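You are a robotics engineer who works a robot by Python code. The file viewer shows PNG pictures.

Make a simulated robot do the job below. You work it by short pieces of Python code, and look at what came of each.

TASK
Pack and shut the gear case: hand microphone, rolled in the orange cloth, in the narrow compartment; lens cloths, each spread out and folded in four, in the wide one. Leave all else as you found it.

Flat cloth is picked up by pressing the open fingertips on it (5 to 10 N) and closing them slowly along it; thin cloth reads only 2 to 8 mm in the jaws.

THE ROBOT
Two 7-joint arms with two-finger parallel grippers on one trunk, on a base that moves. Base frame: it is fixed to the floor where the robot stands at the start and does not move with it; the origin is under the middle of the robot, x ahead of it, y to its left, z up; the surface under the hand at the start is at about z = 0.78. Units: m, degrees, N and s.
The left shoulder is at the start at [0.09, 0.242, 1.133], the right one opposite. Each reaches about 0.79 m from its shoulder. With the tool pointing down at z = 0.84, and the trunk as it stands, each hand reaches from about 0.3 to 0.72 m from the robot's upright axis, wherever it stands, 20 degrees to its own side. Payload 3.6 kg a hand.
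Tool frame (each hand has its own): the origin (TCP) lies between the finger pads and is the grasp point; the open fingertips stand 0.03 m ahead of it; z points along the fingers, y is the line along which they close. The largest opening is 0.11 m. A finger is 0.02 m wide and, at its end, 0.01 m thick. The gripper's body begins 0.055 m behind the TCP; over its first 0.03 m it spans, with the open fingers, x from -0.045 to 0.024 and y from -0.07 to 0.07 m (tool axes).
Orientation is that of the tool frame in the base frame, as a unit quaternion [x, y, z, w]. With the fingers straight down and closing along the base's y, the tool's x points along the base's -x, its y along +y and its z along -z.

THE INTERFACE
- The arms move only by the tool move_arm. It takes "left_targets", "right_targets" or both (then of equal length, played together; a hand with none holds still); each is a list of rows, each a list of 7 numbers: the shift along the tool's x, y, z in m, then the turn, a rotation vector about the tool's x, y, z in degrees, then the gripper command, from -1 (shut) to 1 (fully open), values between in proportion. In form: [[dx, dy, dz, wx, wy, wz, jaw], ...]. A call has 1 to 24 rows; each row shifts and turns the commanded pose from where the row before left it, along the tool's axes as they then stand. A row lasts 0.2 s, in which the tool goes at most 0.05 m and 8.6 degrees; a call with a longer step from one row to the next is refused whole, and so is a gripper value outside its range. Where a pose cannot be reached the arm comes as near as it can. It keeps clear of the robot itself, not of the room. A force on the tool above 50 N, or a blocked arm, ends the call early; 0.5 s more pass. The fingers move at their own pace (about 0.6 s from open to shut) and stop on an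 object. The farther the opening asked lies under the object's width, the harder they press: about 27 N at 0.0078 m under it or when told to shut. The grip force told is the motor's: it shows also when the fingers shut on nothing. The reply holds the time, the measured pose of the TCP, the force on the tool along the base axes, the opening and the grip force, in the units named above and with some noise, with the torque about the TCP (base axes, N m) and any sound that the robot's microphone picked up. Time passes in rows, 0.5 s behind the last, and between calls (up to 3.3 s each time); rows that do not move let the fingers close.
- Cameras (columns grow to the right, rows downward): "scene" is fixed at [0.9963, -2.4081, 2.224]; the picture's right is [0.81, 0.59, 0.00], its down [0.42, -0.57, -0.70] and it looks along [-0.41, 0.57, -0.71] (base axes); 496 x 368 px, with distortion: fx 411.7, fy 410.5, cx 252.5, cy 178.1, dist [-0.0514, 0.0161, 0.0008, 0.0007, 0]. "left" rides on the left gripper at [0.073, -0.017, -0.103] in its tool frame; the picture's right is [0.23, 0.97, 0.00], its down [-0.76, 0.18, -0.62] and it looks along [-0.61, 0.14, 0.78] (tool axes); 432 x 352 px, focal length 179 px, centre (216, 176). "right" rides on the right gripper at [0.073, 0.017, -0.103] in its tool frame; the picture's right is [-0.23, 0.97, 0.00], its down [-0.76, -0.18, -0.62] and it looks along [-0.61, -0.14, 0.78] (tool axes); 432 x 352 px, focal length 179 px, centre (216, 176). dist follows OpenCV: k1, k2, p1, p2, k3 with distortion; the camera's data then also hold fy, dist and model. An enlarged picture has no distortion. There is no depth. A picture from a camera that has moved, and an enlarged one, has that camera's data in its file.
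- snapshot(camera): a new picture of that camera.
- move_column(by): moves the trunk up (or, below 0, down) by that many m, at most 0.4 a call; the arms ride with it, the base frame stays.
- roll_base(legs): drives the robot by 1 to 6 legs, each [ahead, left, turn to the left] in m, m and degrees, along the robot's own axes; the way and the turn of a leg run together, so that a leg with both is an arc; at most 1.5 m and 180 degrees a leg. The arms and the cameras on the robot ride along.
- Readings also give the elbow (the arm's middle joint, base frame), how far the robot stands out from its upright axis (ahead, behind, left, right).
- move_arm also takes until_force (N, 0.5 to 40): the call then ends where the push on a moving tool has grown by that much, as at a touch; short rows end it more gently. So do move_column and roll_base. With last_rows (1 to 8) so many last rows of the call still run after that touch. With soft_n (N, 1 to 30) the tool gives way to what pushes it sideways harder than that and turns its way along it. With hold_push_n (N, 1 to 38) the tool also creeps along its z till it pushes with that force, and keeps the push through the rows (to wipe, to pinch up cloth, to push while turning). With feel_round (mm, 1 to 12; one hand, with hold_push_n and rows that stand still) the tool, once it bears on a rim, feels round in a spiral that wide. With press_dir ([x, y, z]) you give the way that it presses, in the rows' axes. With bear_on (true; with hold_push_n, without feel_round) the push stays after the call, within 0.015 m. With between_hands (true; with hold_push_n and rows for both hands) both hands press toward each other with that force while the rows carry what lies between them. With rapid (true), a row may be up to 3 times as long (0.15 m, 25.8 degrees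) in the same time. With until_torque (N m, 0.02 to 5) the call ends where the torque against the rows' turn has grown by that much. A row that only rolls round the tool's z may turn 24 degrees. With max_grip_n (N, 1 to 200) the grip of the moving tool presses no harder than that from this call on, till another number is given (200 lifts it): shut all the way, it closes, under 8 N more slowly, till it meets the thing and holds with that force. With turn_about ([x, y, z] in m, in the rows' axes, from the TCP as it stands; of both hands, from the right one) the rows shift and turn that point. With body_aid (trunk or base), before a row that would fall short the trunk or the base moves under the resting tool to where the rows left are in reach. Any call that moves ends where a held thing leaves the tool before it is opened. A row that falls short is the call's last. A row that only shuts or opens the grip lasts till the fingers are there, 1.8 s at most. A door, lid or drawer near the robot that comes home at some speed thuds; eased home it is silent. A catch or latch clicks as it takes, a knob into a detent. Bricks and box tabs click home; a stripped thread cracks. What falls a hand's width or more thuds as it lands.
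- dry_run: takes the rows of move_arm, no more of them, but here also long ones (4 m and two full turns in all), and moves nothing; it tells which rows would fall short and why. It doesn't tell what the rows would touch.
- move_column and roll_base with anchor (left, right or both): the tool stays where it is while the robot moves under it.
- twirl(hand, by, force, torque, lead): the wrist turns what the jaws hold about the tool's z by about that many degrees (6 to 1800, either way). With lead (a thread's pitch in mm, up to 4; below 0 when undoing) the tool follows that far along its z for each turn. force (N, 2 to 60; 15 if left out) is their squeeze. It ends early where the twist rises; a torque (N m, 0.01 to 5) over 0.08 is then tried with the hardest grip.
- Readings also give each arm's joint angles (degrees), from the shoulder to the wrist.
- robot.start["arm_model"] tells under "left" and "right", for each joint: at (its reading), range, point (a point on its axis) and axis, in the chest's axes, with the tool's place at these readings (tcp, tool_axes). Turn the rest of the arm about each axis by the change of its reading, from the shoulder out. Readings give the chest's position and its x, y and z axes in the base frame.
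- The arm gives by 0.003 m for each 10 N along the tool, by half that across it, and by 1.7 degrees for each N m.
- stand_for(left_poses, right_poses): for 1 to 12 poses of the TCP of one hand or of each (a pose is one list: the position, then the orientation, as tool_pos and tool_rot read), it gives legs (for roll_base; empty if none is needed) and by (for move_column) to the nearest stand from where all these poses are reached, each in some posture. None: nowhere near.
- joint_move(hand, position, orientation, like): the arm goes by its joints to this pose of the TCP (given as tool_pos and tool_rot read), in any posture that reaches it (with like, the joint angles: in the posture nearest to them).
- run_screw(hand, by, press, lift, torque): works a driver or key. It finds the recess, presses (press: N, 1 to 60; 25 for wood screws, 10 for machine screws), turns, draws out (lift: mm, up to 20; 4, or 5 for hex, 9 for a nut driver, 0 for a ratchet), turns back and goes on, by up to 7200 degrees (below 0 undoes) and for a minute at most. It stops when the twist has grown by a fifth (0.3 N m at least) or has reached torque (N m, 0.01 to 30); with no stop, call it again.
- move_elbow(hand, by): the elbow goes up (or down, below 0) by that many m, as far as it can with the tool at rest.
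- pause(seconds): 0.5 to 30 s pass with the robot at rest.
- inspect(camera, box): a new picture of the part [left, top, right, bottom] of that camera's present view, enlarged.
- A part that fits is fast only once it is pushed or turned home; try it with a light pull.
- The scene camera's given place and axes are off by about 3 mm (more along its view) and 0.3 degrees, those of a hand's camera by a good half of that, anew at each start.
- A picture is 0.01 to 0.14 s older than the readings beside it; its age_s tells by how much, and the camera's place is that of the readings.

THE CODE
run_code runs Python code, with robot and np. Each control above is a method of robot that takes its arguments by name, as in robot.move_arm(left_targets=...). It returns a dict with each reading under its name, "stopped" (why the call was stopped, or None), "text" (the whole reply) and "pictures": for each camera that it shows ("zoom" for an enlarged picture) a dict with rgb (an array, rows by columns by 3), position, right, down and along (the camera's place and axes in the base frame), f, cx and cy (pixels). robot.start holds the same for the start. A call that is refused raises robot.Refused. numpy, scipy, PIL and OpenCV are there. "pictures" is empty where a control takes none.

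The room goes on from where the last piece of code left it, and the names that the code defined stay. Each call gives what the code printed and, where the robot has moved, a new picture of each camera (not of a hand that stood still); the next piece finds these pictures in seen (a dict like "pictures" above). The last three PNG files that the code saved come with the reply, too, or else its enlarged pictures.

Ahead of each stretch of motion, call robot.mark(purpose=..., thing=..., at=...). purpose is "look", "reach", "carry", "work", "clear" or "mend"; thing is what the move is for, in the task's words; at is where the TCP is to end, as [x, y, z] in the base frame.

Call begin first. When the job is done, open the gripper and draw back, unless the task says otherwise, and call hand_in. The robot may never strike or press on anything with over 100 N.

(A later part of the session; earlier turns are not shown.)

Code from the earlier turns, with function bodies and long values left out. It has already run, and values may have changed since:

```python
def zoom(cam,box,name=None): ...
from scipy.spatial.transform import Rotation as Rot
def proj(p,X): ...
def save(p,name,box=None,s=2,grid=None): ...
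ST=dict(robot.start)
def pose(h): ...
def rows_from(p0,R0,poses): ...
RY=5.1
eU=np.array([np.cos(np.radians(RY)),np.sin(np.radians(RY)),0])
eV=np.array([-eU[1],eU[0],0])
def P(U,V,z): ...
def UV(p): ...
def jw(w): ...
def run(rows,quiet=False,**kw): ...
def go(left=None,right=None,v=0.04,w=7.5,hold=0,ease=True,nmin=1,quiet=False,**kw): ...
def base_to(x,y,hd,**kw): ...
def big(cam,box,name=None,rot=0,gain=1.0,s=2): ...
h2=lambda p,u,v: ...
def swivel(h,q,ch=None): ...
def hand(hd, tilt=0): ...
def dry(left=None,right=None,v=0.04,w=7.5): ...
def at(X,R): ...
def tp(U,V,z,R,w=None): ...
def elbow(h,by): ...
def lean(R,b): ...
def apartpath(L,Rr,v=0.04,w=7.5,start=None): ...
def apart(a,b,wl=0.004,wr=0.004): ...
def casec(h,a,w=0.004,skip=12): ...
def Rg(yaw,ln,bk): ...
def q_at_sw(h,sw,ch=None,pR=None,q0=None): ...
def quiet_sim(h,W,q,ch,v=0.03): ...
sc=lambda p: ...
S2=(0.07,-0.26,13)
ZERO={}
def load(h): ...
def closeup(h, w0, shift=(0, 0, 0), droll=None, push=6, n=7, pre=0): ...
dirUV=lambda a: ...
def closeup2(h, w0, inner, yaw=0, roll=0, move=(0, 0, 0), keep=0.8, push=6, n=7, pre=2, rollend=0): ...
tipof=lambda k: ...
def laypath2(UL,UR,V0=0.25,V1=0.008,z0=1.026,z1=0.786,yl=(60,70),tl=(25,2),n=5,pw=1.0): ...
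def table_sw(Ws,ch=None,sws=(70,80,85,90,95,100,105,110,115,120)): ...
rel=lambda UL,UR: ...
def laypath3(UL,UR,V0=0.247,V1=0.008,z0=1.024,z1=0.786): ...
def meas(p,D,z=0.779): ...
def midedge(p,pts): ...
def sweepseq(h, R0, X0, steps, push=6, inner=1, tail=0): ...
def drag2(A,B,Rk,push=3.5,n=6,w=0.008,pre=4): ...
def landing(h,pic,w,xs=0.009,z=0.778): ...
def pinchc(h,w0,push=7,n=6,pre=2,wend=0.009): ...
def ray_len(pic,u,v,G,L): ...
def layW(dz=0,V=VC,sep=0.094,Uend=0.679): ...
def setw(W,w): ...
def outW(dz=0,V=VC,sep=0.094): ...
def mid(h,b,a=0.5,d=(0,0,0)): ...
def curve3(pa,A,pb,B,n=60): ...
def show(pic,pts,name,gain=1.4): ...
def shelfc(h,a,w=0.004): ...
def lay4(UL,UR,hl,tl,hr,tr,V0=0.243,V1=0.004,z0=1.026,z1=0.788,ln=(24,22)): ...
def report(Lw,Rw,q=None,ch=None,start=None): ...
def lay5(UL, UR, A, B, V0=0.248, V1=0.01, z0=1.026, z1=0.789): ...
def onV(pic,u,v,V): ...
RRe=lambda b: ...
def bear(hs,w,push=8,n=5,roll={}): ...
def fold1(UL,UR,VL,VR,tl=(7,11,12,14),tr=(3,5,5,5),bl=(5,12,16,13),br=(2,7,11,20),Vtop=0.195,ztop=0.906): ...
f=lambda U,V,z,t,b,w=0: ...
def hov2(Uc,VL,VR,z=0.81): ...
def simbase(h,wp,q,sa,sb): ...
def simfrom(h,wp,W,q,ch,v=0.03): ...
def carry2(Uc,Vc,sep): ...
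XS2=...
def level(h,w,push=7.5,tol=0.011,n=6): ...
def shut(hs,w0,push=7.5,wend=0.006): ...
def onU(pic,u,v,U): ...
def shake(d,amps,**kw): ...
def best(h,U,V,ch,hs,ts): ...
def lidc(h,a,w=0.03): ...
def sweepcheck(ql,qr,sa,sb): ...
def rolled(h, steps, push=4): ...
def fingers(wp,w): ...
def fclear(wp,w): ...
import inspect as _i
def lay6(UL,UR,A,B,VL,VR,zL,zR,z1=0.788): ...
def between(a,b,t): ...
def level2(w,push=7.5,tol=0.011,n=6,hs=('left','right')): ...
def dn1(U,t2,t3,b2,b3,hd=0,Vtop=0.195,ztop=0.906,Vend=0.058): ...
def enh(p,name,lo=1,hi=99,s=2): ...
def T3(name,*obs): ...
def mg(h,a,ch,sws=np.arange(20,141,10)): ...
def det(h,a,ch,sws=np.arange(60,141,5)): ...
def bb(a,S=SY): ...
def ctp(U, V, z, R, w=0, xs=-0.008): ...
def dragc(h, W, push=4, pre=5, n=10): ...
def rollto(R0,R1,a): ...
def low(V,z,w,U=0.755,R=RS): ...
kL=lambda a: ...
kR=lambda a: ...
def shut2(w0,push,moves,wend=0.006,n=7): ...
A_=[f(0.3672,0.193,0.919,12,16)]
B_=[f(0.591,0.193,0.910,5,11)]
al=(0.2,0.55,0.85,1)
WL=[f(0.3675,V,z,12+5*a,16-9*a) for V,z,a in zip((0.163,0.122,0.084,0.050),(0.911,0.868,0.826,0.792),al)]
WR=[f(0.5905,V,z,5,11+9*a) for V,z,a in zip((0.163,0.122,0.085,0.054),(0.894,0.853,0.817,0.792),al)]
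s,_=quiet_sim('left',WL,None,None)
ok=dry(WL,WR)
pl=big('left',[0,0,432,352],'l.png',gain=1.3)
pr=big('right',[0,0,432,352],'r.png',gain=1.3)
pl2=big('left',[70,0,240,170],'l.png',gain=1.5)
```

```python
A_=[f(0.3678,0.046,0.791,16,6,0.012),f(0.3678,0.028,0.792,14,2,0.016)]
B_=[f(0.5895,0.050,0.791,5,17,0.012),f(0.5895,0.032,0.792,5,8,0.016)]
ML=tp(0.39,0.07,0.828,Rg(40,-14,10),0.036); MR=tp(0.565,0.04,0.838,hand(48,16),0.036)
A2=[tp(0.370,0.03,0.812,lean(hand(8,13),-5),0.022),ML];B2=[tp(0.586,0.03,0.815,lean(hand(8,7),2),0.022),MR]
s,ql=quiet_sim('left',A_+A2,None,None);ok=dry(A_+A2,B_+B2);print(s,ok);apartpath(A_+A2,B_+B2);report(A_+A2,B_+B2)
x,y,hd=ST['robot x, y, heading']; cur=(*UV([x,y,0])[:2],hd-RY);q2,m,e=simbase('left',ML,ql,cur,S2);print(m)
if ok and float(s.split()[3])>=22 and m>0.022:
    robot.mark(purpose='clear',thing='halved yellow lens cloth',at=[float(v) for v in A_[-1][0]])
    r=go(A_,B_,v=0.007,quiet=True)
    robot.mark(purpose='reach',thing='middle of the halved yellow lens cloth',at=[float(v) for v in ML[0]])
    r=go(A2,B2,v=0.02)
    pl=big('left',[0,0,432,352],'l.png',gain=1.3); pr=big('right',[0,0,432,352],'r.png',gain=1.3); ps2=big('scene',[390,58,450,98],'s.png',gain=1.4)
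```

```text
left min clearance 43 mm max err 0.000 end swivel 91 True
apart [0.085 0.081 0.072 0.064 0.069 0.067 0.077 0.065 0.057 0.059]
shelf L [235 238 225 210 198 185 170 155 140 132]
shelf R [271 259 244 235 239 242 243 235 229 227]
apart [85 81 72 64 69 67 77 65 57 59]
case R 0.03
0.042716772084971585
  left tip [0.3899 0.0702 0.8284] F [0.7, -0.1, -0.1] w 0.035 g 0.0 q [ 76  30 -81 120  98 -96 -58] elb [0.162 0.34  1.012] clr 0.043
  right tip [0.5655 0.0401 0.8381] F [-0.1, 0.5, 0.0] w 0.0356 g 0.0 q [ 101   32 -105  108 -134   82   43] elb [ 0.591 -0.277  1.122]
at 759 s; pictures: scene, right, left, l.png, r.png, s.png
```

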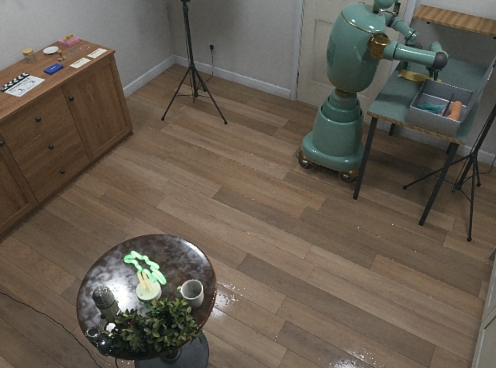

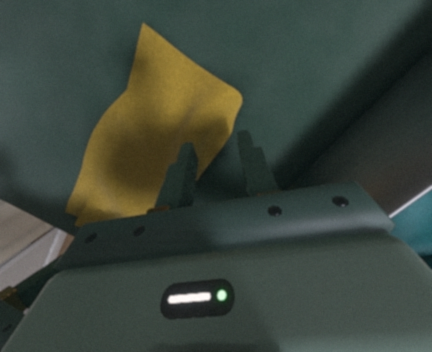

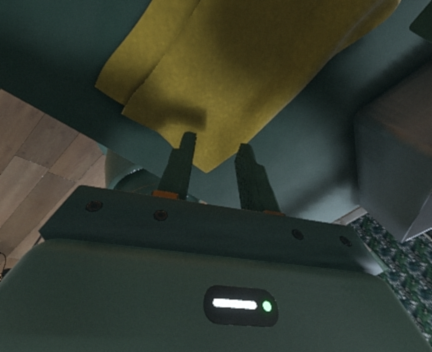

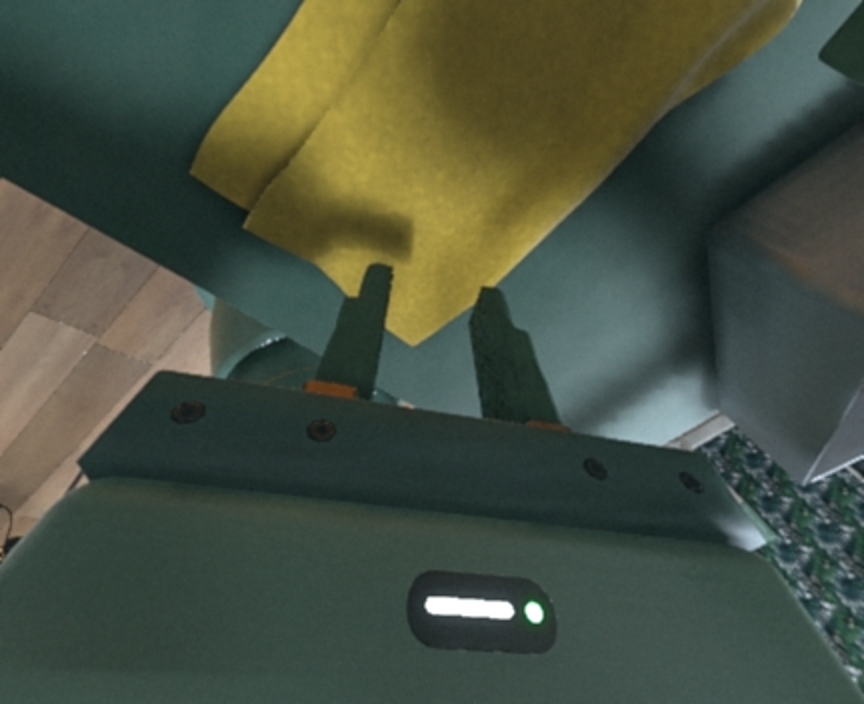

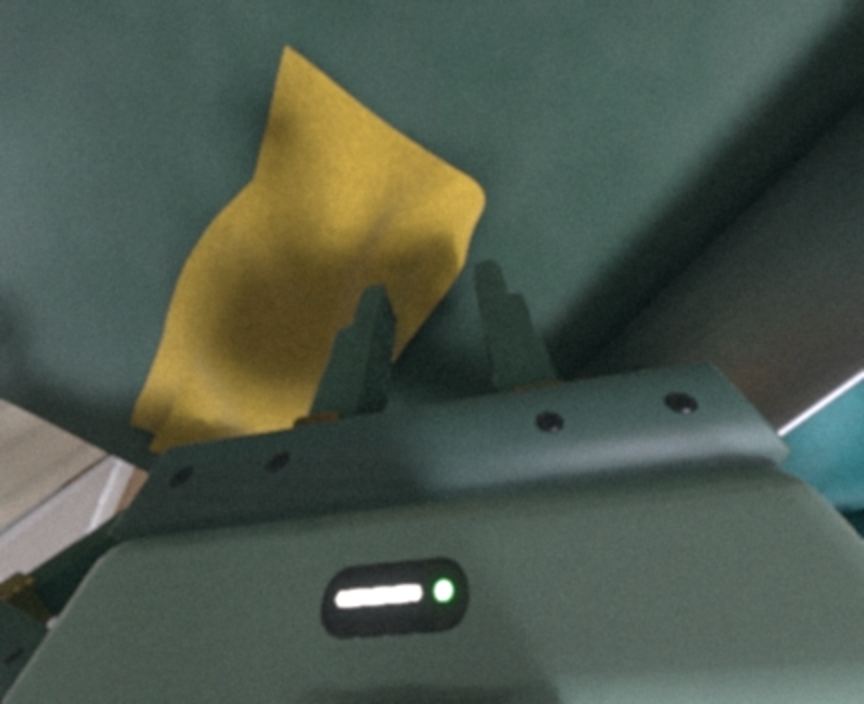

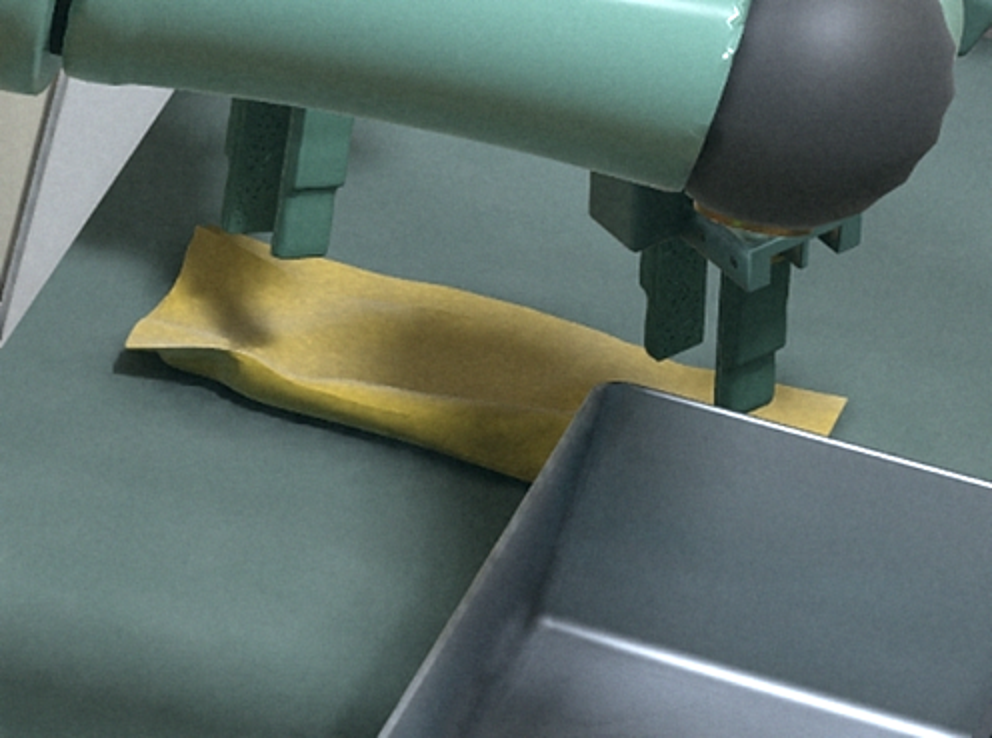

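```python
pl=big('left',[0,0,432,352],'l.png',s=2)
pr=big('right',[0,0,432,352],'r.png',s=2)
ps2=big('scene',[390,58,450,98],'s.png',s=2)
for h in('left','right'):
    print(h,np.round(UV(tipof(*pose(h))),3) if False else np.round(UV(pose(h)[0]),3), ST[h+'_opening'] if h+'_opening' in ST else None)
print(pl['rgb'].shape,pr['rgb'].shape,ps2['rgb'].shape)
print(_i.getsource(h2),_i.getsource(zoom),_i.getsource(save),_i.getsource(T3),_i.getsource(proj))
print(ST.keys())
```

```text
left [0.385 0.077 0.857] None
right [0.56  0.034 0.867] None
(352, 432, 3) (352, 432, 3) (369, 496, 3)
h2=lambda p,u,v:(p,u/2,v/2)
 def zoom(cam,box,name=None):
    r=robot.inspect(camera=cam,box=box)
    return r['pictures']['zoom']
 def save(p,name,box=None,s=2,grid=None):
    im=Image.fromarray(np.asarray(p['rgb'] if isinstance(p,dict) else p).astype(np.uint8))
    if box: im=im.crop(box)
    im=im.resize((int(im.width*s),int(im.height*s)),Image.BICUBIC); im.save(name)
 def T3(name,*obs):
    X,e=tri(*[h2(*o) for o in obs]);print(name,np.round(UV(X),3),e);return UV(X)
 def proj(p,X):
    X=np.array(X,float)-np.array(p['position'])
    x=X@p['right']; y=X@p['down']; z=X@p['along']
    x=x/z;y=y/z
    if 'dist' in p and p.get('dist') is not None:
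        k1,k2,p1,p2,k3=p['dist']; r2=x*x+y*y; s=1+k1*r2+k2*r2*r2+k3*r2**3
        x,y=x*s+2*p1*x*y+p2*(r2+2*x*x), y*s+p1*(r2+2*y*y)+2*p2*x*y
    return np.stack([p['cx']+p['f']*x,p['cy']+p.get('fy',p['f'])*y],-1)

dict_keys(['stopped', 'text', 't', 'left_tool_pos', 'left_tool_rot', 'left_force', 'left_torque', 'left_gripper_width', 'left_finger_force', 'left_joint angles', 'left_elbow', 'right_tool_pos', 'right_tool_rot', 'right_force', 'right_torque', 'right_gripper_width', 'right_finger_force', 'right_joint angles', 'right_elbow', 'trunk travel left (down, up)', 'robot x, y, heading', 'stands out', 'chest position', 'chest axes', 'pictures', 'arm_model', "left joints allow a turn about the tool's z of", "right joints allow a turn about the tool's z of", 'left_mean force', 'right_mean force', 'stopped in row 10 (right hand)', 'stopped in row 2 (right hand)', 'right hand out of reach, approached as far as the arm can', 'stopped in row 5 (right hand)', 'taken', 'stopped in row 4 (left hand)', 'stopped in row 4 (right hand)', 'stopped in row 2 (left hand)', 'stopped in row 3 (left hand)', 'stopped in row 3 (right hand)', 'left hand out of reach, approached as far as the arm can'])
at 759 s; pictures: l.png, r.png, s.png
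```

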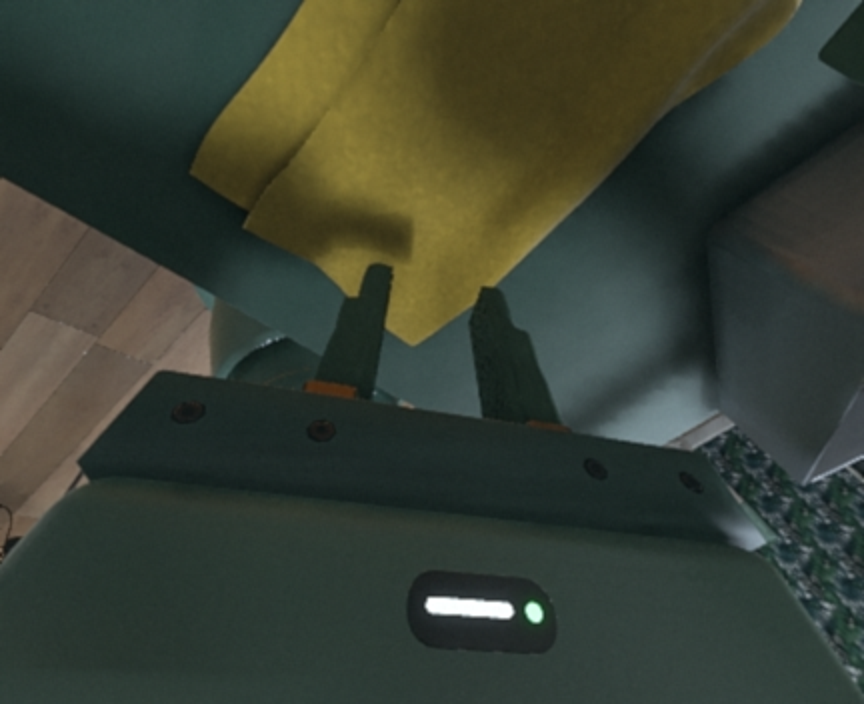

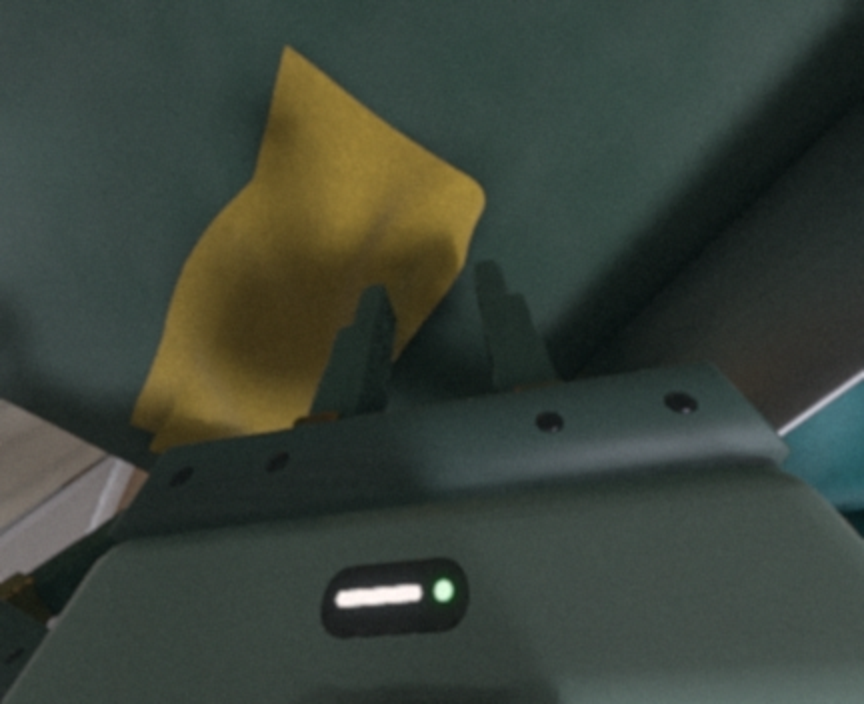

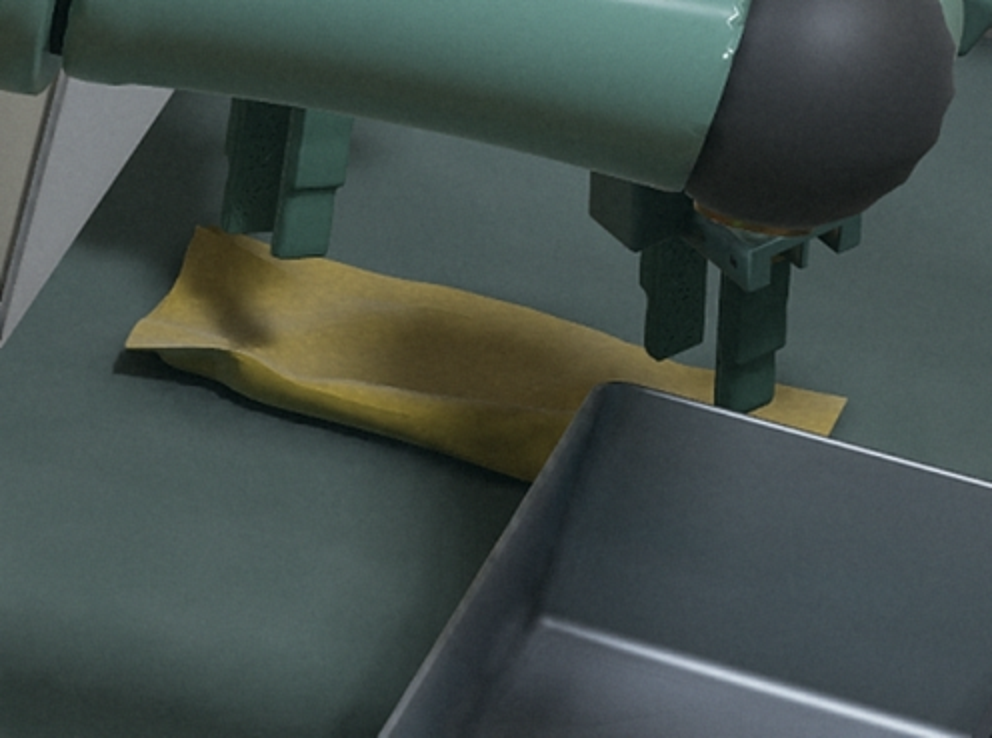

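```python
meas(pl,{'low0':(191,172),'low1':(215,125),'low2':(258,70),'low3':(304,0),'top0':(244,227,0.781),'top1':(290,160,0.781),'top2':(335,100,0.781),'top3':(400,2,0.781),'sp0':(412,345,0.79),'sp1':(490,290,0.785),'sp2':(600,185,0.785),'sp3':(675,107,0.785),'sp4':(760,48,0.785)})
meas(pr,{'c':(287,46),'e1':(256,178),'e2':(187,260),'e3':(160,345),'low0':(133,424),'top0':(152,450),'sp':(485,195,0.785),'sp2':(465,265,0.785),'sp3':(397,355,0.785)})
meas(ps2,{'c_l':(197,226),'e':(330,262),'e2':(440,285),'e3':(600,330),'c_r':(847,398),'spl':(126,348,0.79)})
pr2=big('right',[40,10,260,230],None);enh(pr2,'e.png',s=2)
save(pr2,'r.png',s=2)
```

```text
low0 [0.347 0.154 0.779];  low1 [0.368 0.157 0.779];  low2 [0.394 0.157 0.779];  low3 [0.42  0.159 0.779];  top0 [0.343 0.128 0.781];  top1 [0.379 0.132 0.781];  top2 [0.407 0.134 0.781];  top3 [0.445 0.139 0.781];  sp0 [0.349 0.021 0.79 ];  sp1 [0.407 0.012 0.785];  sp2 [0.485 0.021 0.785];  sp3 [0.529 0.03  0.785];  sp4 [0.57  0.025 0.785];
  c [0.609 0.159 0.779];  e1 [0.548 0.148 0.779];  e2 [0.483 0.164 0.779];  e3 [0.419 0.16  0.779];  low0 [0.344 0.157 0.779];  top0 [0.329 0.137 0.779];  sp [0.612 0.043 0.785];  sp2 [0.578 0.03  0.785];  sp3 [0.509 0.031 0.785];
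  c_l [0.342 0.158 0.779];  e [0.398 0.157 0.779];  e2 [0.443 0.161 0.779];  e3 [0.509 0.159 0.779];  c_r [0.608 0.156 0.779];  spl [0.349 0.029 0.79 ];
at 759 s; pictures: e.png, r.png
```

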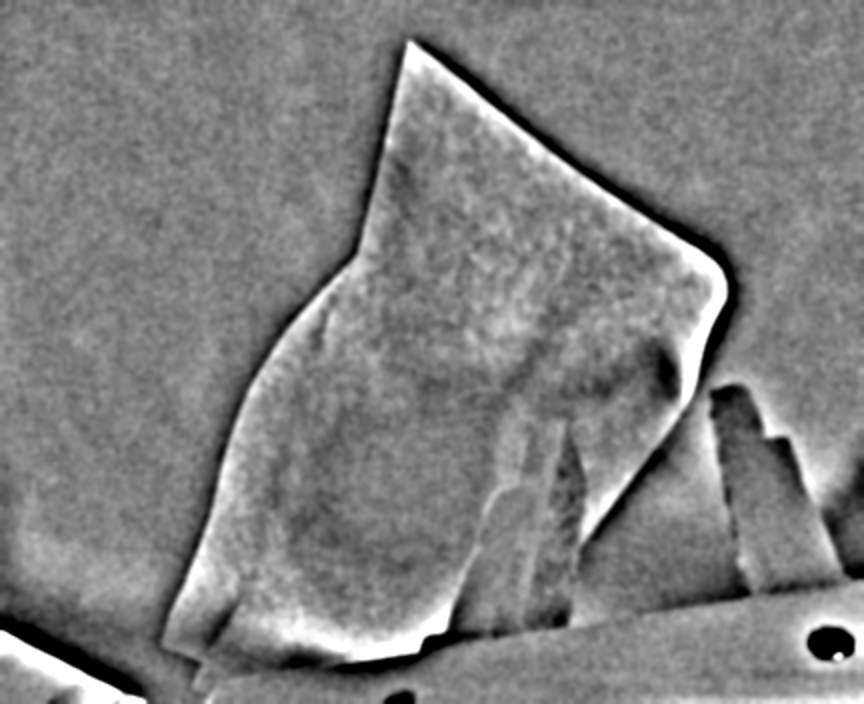

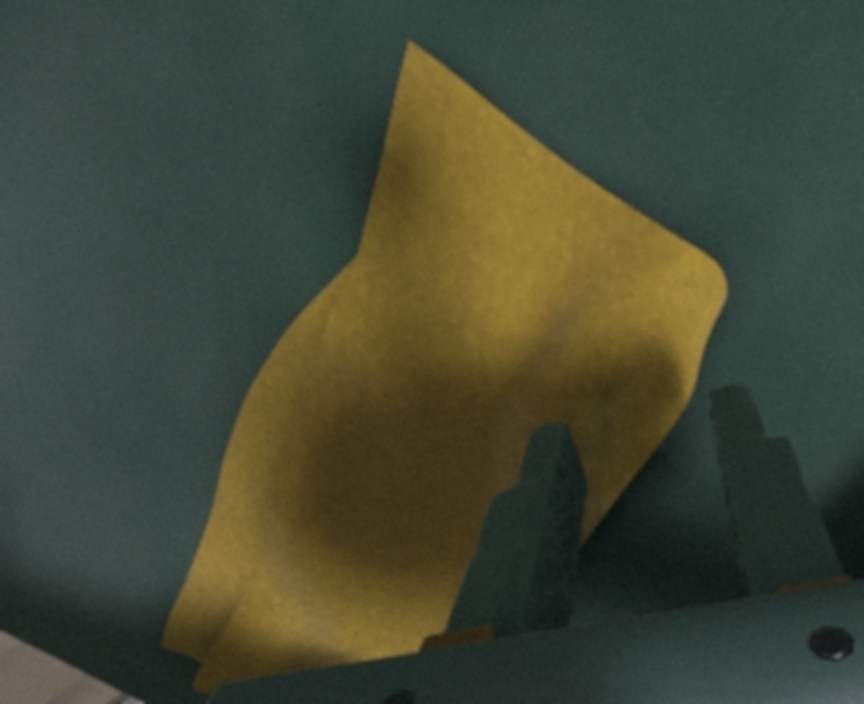

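```python
robot.mark(purpose="reach",thing="yellow lens cloth",at=[float(x) for x in P(0.43,0.115,0.81)])
base_to(XS2[0],XS2[1],S2[2]+RY,anchor='both')
print('swivel',swivel('left',ST['left_joint angles']),swivel('right',ST['right_joint angles']))
print(ST['left_elbow'],np.round(UV(ST['left_elbow']),3))
print(q_at_sw('left',48))
```

```text
left tip [0.3889 0.0704 0.8278] F [0.0, 0.2, -0.1] w 0.035 g 0.0 q [ 66  74 -72 133  98 -80 -75] elb [0.127 0.304 1.075] clr 0.056
  right tip [0.5642 0.0413 0.8379] F [0.2, 0.5, -0.2] w 0.0356 g 0.1 q [  96  -19 -100   50 -122   80   15] elb [ 0.459 -0.282  1.098] 
[0.0895, -0.2511, 18.5] [0.61, 0.31, 0.6, 0.31]
swivel 80.66126752569447 122.23306797759332
[0.0991, 0.314, 1.075] [0.127 0.304 1.075]
(array([  21.5752,   51.9838,  -15.3348,  132.9396,  106.241 , -119.1303,  -67.111 ]), array([0.0845, 0.2542, 0.94  ]))
at 762 s; pictures: scene
```

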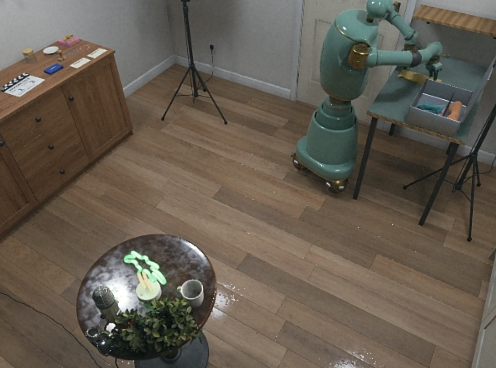

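```python
elbow('left',-0.135)
RD2=Rg(90,-16,0)
W=[tp(0.41,0.10,0.818,Rg(66,-16,4),0.07),tp(0.43,0.113,0.80,RD2,0.09),tp(0.43,0.113,0.788,RD2,0.09)]
print(quiet_sim('left',W,None,None))
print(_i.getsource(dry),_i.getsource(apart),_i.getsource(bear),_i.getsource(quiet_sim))
```

```text
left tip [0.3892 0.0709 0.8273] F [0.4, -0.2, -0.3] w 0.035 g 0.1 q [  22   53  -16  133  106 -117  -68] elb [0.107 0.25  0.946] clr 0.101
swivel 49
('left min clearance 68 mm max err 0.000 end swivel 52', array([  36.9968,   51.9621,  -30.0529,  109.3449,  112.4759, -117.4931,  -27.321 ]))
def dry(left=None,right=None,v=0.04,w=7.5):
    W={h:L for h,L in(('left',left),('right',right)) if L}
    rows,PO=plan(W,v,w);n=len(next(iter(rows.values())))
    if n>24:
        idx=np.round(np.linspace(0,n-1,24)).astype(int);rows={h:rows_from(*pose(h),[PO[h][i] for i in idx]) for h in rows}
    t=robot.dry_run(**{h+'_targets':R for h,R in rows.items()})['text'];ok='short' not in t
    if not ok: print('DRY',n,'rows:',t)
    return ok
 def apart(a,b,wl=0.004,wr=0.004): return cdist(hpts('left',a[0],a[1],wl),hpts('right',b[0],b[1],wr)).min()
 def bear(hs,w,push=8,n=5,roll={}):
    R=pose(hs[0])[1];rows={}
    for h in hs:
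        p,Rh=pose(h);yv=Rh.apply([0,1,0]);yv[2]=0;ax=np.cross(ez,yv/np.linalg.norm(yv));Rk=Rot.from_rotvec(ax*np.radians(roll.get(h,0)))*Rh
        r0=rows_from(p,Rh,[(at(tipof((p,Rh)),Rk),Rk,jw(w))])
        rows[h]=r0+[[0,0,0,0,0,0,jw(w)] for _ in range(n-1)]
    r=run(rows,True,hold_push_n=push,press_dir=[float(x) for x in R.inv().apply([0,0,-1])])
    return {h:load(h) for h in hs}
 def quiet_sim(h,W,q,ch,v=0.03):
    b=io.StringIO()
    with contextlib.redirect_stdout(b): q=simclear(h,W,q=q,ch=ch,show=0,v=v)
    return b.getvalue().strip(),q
at 764 s; pictures: scene
```

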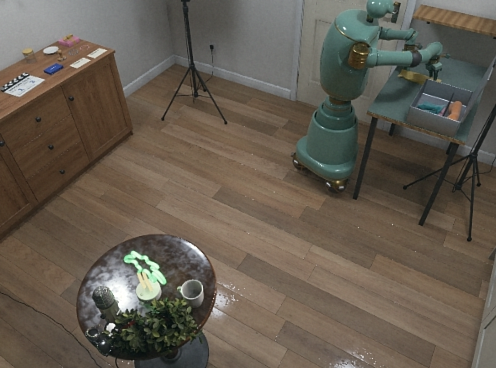

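```python
W=[tp(0.41,0.095,0.818,Rg(66,-16,4),0.07),tp(0.428,0.108,0.80,RD2,0.09),tp(0.428,0.108,0.790,RD2,0.09)]
pr_=pose('right')
print([round(apart(w,pr_,0.09,0.036),3) for w in W], dry(left=W))
print(quiet_sim('left',W,None,None)[0])
if min(apart(w,pr_,0.09,0.036) for w in W)>0.015 and dry(left=W):
    robot.mark(purpose="reach",thing="yellow lens cloth's top layer",at=[float(x) for x in W[-1][0]])
    go(left=W,hold=2)
    pl=big('left',[0,0,432,352],'l.png')
    landing('left',pl,0.09,xs=0.0096)
```

```text
[np.float64(0.048), np.float64(0.038), np.float64(0.039)] True
left min clearance 70 mm max err 0.000 end swivel 53
  left tip [0.4274 0.1077 0.7903] F [0.3, 0.0, 0.1] w 0.0902 g 0.1 q [  37   52  -30  111  112 -118  -26] elb [0.153 0.252 0.957] clr 0.080
 lands [0.3783 0.1169] px [321. 230.] +5mm V [321. 220.]
 lands [0.4763 0.117 ] px [547. 280.] +5mm V [552. 272.]
at 767 s; pictures: scene, left, l.png
```

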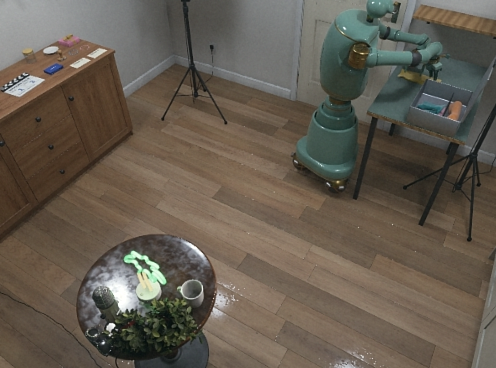

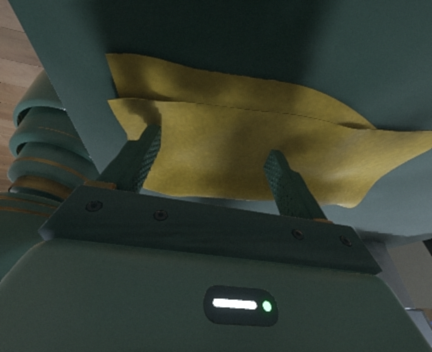

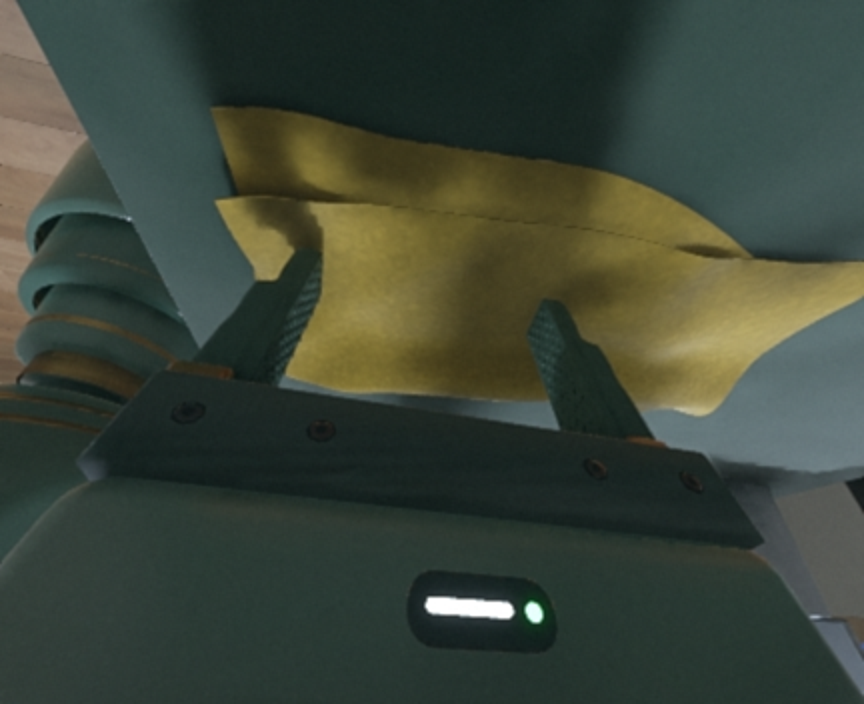

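```python
meas(pl,{'l0':(212,107),'l1':(290,111),'l2':(400,139),'l3':(520,157),'l4':(620,176),'l5':(700,218),'l6':(752,257)})
meas(pl,{'t0':(216,201,0.782),'t1':(320,200,0.781),'t2':(450,213,0.781),'t3':(560,226,0.781),'t4':(660,243,0.781),'t5':(752,258,0.781)})
```

```text
l0 [0.347 0.154 0.779];  l1 [0.37  0.159 0.779];  l2 [0.404 0.159 0.779];  l3 [0.443 0.164 0.779];  l4 [0.477 0.166 0.779];  l5 [0.514 0.16  0.779];  l6 [0.546 0.151 0.779];
  t0 [0.341 0.123 0.782];  t1 [0.379 0.133 0.781];  t2 [0.426 0.14  0.781];  t3 [0.467 0.145 0.781];  t4 [0.506 0.148 0.781];  t5 [0.544 0.151 0.781];
at 767 s; pictures: none, as the robot has not moved
```

```python
robot.mark(purpose="work",thing="yellow lens cloth's top layer",at=[float(x) for x in tp(0.428,0.122,0.781,RD2)[0]])
y=level('left',0.09,push=4.5,tol=0.025,n=8)
print('y',y,ST['left_force'],np.round(UV(tipof(pose('left'))),4))
p0,R0=pose('left');t0=tipof((p0,R0))
PO=[]
for k in range(1,7):
    Rk=Rot.from_euler('z',-4.5*k/6,degrees=True)*R0
    PO.append((at(t0+eV*0.0145*k/6,Rk),Rk,jw(0.09)))
rows=rows_from(p0,R0,PO)
if abs(y)<0.035 and ST['left_force'][2]>2:
    run({'left':rows},hold_push_n=4.5,press_dir=[float(x) for x in R0.inv().apply([0,0,-1])])
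pl=big('left',[0,0,432,352],'l.png')
```

```text
F tool [-0.8  0.9 -4.3] T [ 0.191  0.007 -0.023] load at tool y = -0.0505 (fingers at +-0.0489) tip [0.427  0.1077 0.7803]
  F tool [-1.  -0.3 -4. ] T [ 0.038  0.043 -0.001] load at tool y = -0.0070 (fingers at +-0.0489) tip [0.4273 0.1077 0.7801]
y -0.007005793656901817 [0.0, 0.1, 4.2] [0.4273 0.1077 0.7801]
  left tip [0.4273 0.1207 0.7798] F [0.4, -2.1, 4.2] w 0.0902 g 0.1 q [  36   52  -30  107  113 -119  -33] elb [0.154 0.251 0.956] clr 0.081
at 771 s; pictures: scene, left, l.png
```

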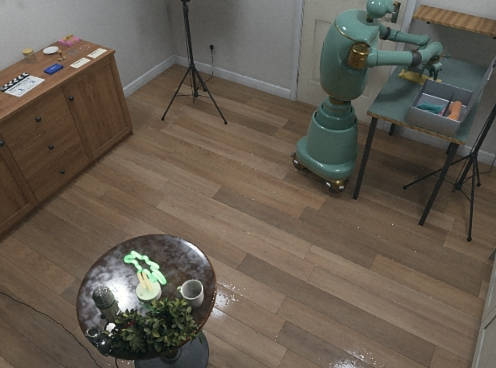

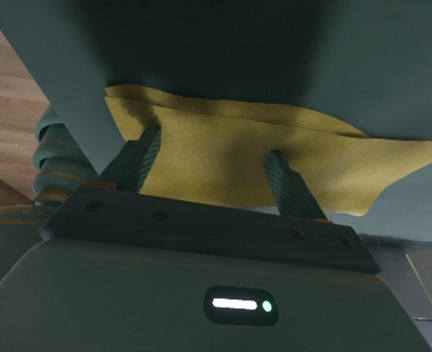

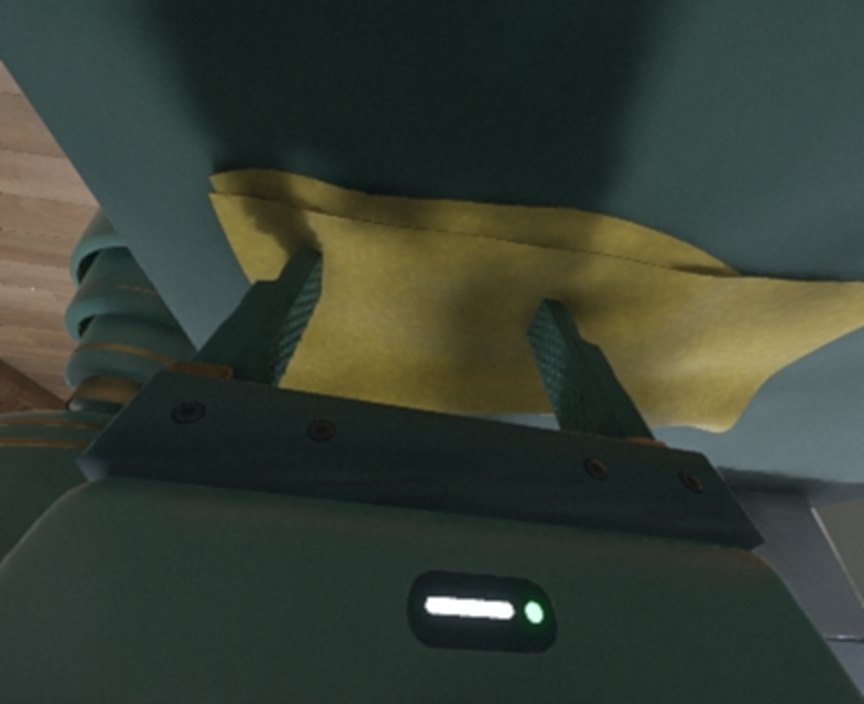

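```python
meas(pl,{'l0':(209,177),'l1':(280,170),'l2':(370,193),'l3':(480,201),'l4':(580,208),'l5':(670,235),'l6':(740,274)})
meas(pl,{'t0':(209,194,0.782),'t1':(300,208,0.781),'t2':(420,229,0.781),'t3':(560,248,0.781),'t4':(660,266,0.781),'t5':(740,276,0.781)})
pr=big('right',[0,0,432,352],'r.png')
ps2=big('scene',[390,58,450,98],'s.png',s=2)
```

```text
l0 [0.348 0.156 0.779];  l1 [0.372 0.163 0.779];  l2 [0.4   0.161 0.779];  l3 [0.436 0.165 0.779];  l4 [0.469 0.168 0.779];  l5 [0.503 0.164 0.779];  l6 [0.539 0.154 0.779];
  t0 [0.347 0.152 0.782];  t1 [0.377 0.152 0.781];  t2 [0.418 0.152 0.781];  t3 [0.468 0.153 0.781];  t4 [0.507 0.153 0.781];  t5 [0.537 0.154 0.781];
at 771 s; pictures: r.png, s.png
```

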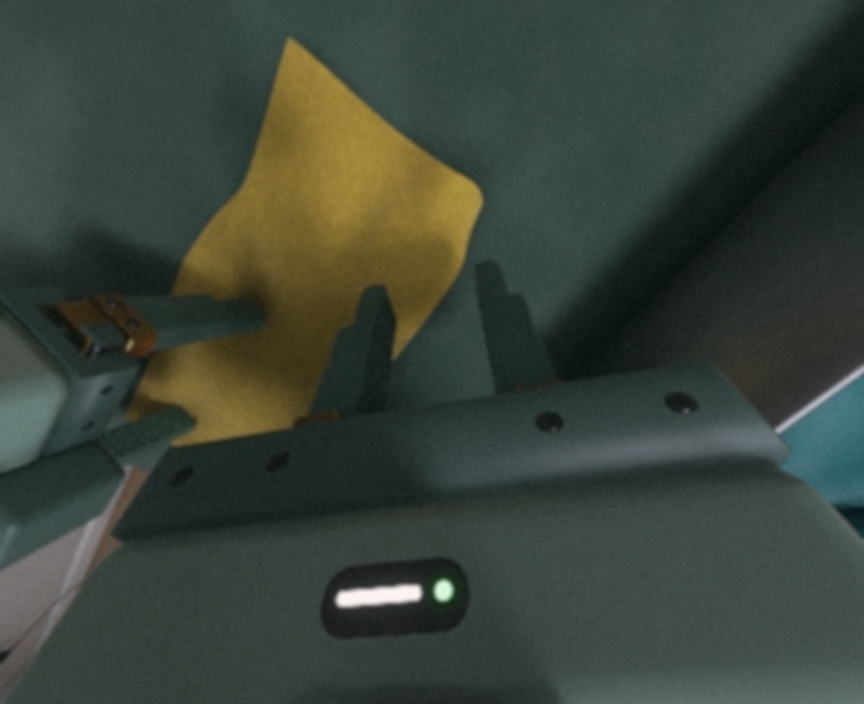

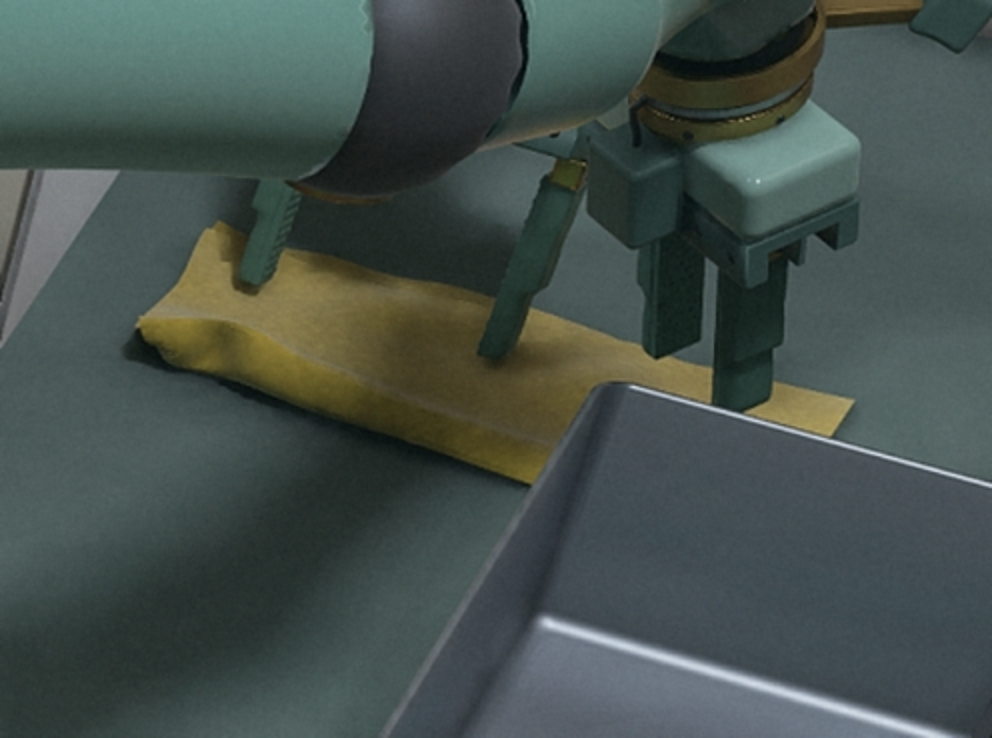

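```python
meas(pr,{'c':(290,38),'sp':(483,198,0.785),'sp2':(463,265,0.785),'sp3':(397,355,0.785)})
meas(ps2,{'spA':(300,405,0.779),'spB':(400,440,0.779),'spC':(500,475,0.779)})
Uc=0.479
RL2=Rg(90.5,-16,0)
tl=UV(tipof(pose('left')))
WL=[tp(tl[0]+0.002,tl[1]+0.002,0.796,Rg(86.5,-16,0),0.09),tp(0.455,0.14,0.806,Rg(89,-16,0),0.06),tp(Uc,0.149,0.80,RL2,0.036),tp(Uc,0.149,0.788,RL2,0.036)]
WR=[tp(0.555,0.036,0.836,hand(56,18),0.036),tp(0.53,0.032,0.83,hand(72,22),0.036),tp(0.495,0.038,0.82,hand(87,24),0.038),tp(Uc,0.042,0.815,hand(90,24),0.038)]
print([round(apart(a,b,0.06,0.038),3) for a,b in zip(WL,WR)],quiet_sim('left',WL,None,None)[0],dry(WL,WR))
```

```text
c [0.611 0.16  0.779];  sp [0.609 0.044 0.785];  sp2 [0.576 0.031 0.785];  sp3 [0.508 0.031 0.785];
  spA [0.419 0.041 0.779];  spB [0.461 0.035 0.779];  spC [0.503 0.029 0.779];
[np.float64(0.047), np.float64(0.065), np.float64(0.054), np.float64(0.05)] left min clearance 58 mm max err 0.000 end swivel 47 True
at 771 s; pictures: scene
```

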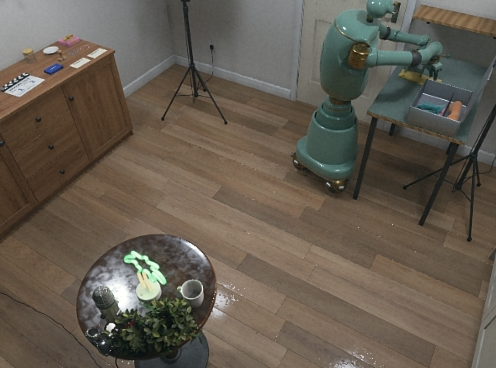

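```python
robot.mark(purpose="reach",thing="yellow lens cloth",at=[float(x) for x in WL[-1][0]])
go(WL,WR,hold=2)
pl=big('left',[0,0,432,352],'l.png');landing('left',pl,0.036,xs=0.0096)
pr=big('right',[0,0,432,352],'r.png')
```

```text
left tip [0.4788 0.1504 0.7863] F [0.4, 0.1, 0.1] w 0.0364 g 0.0 q [  46   47  -32   94  113 -121  -34] elb [0.193 0.243 0.96 ] clr 0.066
  right tip [0.479  0.0423 0.8147] F [0.0, 0.2, 0.0] w 0.0375 g 0.0 q [  92   -9 -100   74 -118   65   -8] elb [ 0.486 -0.331  1.074] 
 lands [0.4567 0.1595] px [386. 251.] +5mm V [388. 241.]
 lands [0.5007 0.1598] px [489. 274.] +5mm V [493. 265.]
at 773 s; pictures: scene, right, left, l.png, r.png
```

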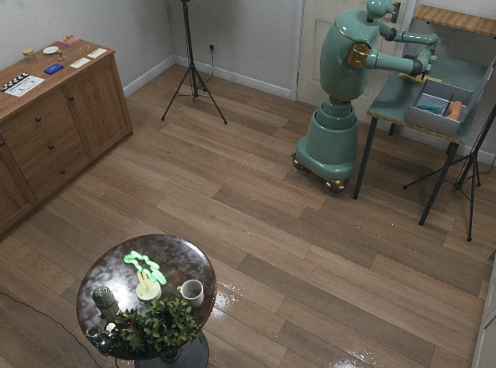

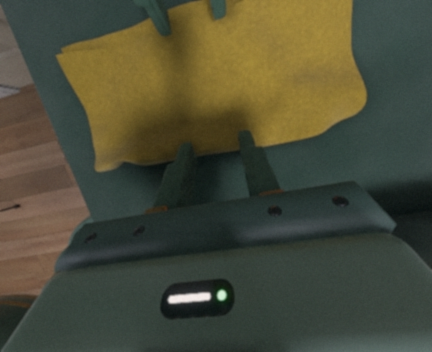

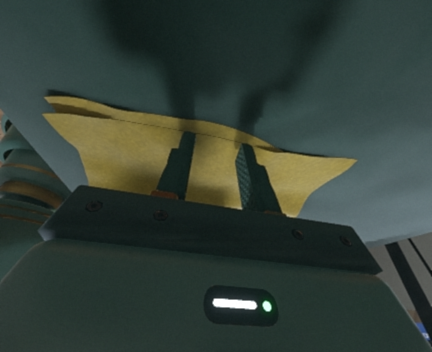

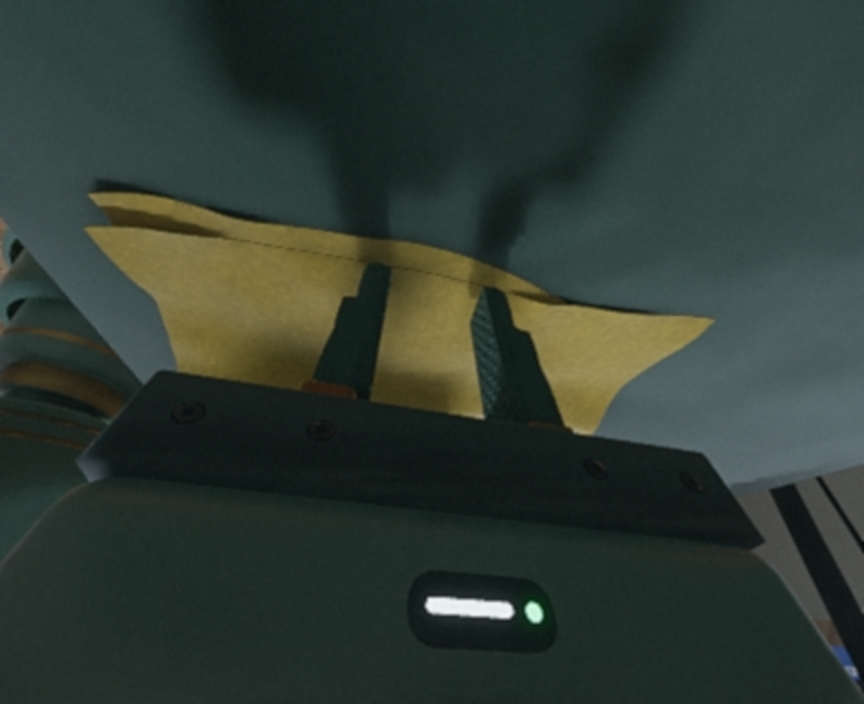

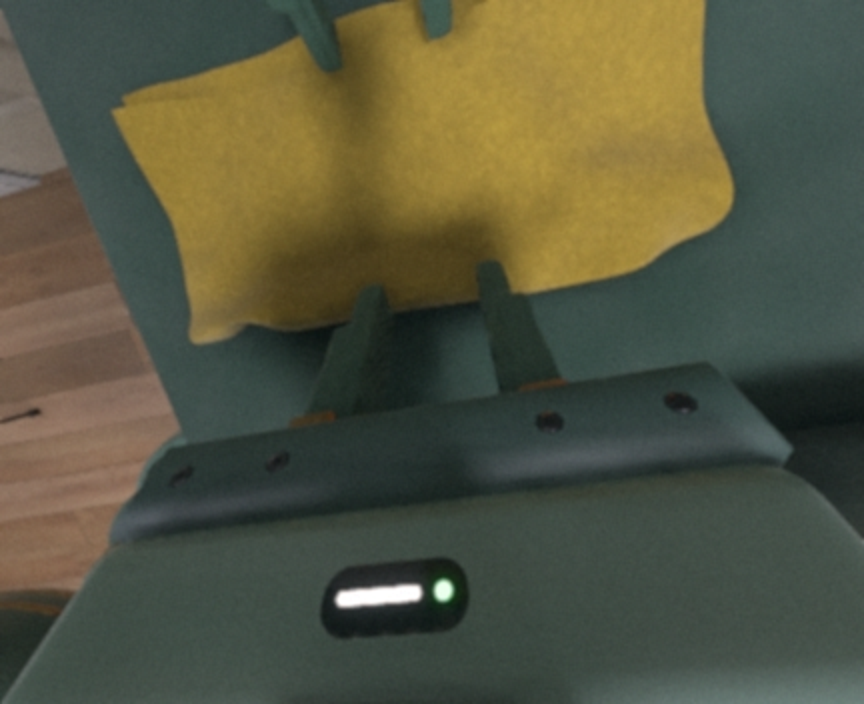

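```python
robot.mark(purpose="work",thing="yellow lens cloth (pinch open edge)",at=[float(x) for x in tp(Uc,0.148,0.779,RL2)[0]])
def level_s(h,w,dU=0,dV=0,push=7.5,tol=0.011,n=6):
    ZERO[h]=(np.array(ST[h+'_force'],float),np.array(ST[h+'_torque'],float))
    p,R=pose(h);d=R.inv().apply(dU*eU+dV*eV)
    rows=[[*map(float,d),0,0,0,jw(w)]]+[[0,0,0,0,0,0,jw(w)] for _ in range(n-1)]
    run({h:rows},True,hold_push_n=push,press_dir=[float(x) for x in R.inv().apply([0,0,-1])])
    y=load(h)
    for _ in range(3):
        if abs(y)<tol: break
        y=bear((h,),w,push=push,n=3,roll={h:-float(np.clip(y/0.05,-0.45,0.45))})[h]
    return y
y=level_s('left',0.036,0,-0.002)
if abs(y)<0.013:
    shut(('left',),0.036)
pl=big('left',[0,0,432,352],'l.png')
pr=big('right',[0,0,432,352],'r.png')
```

```text
F tool [-2.3 -2.3 -8.2] T [ 0.162 -0.024 -0.025] load at tool y = -0.0116 (fingers at +-0.0222) tip [0.4788 0.1482 0.7787]
  F tool [-2.3 -2.4 -6. ] T [ 0.137  0.014 -0.029] load at tool y = -0.0108 (fingers at +-0.0222) tip [0.4789 0.1482 0.7787]
  left tip [0.4792 0.1479 0.7786] F [0.3, 0.3, 7.7] w 0.0039 g 26.7 q [  45   46  -32   94  111 -119  -36] elb [0.193 0.24  0.956] clr 0.074
at 779 s; pictures: scene, left, l.png, r.png
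```

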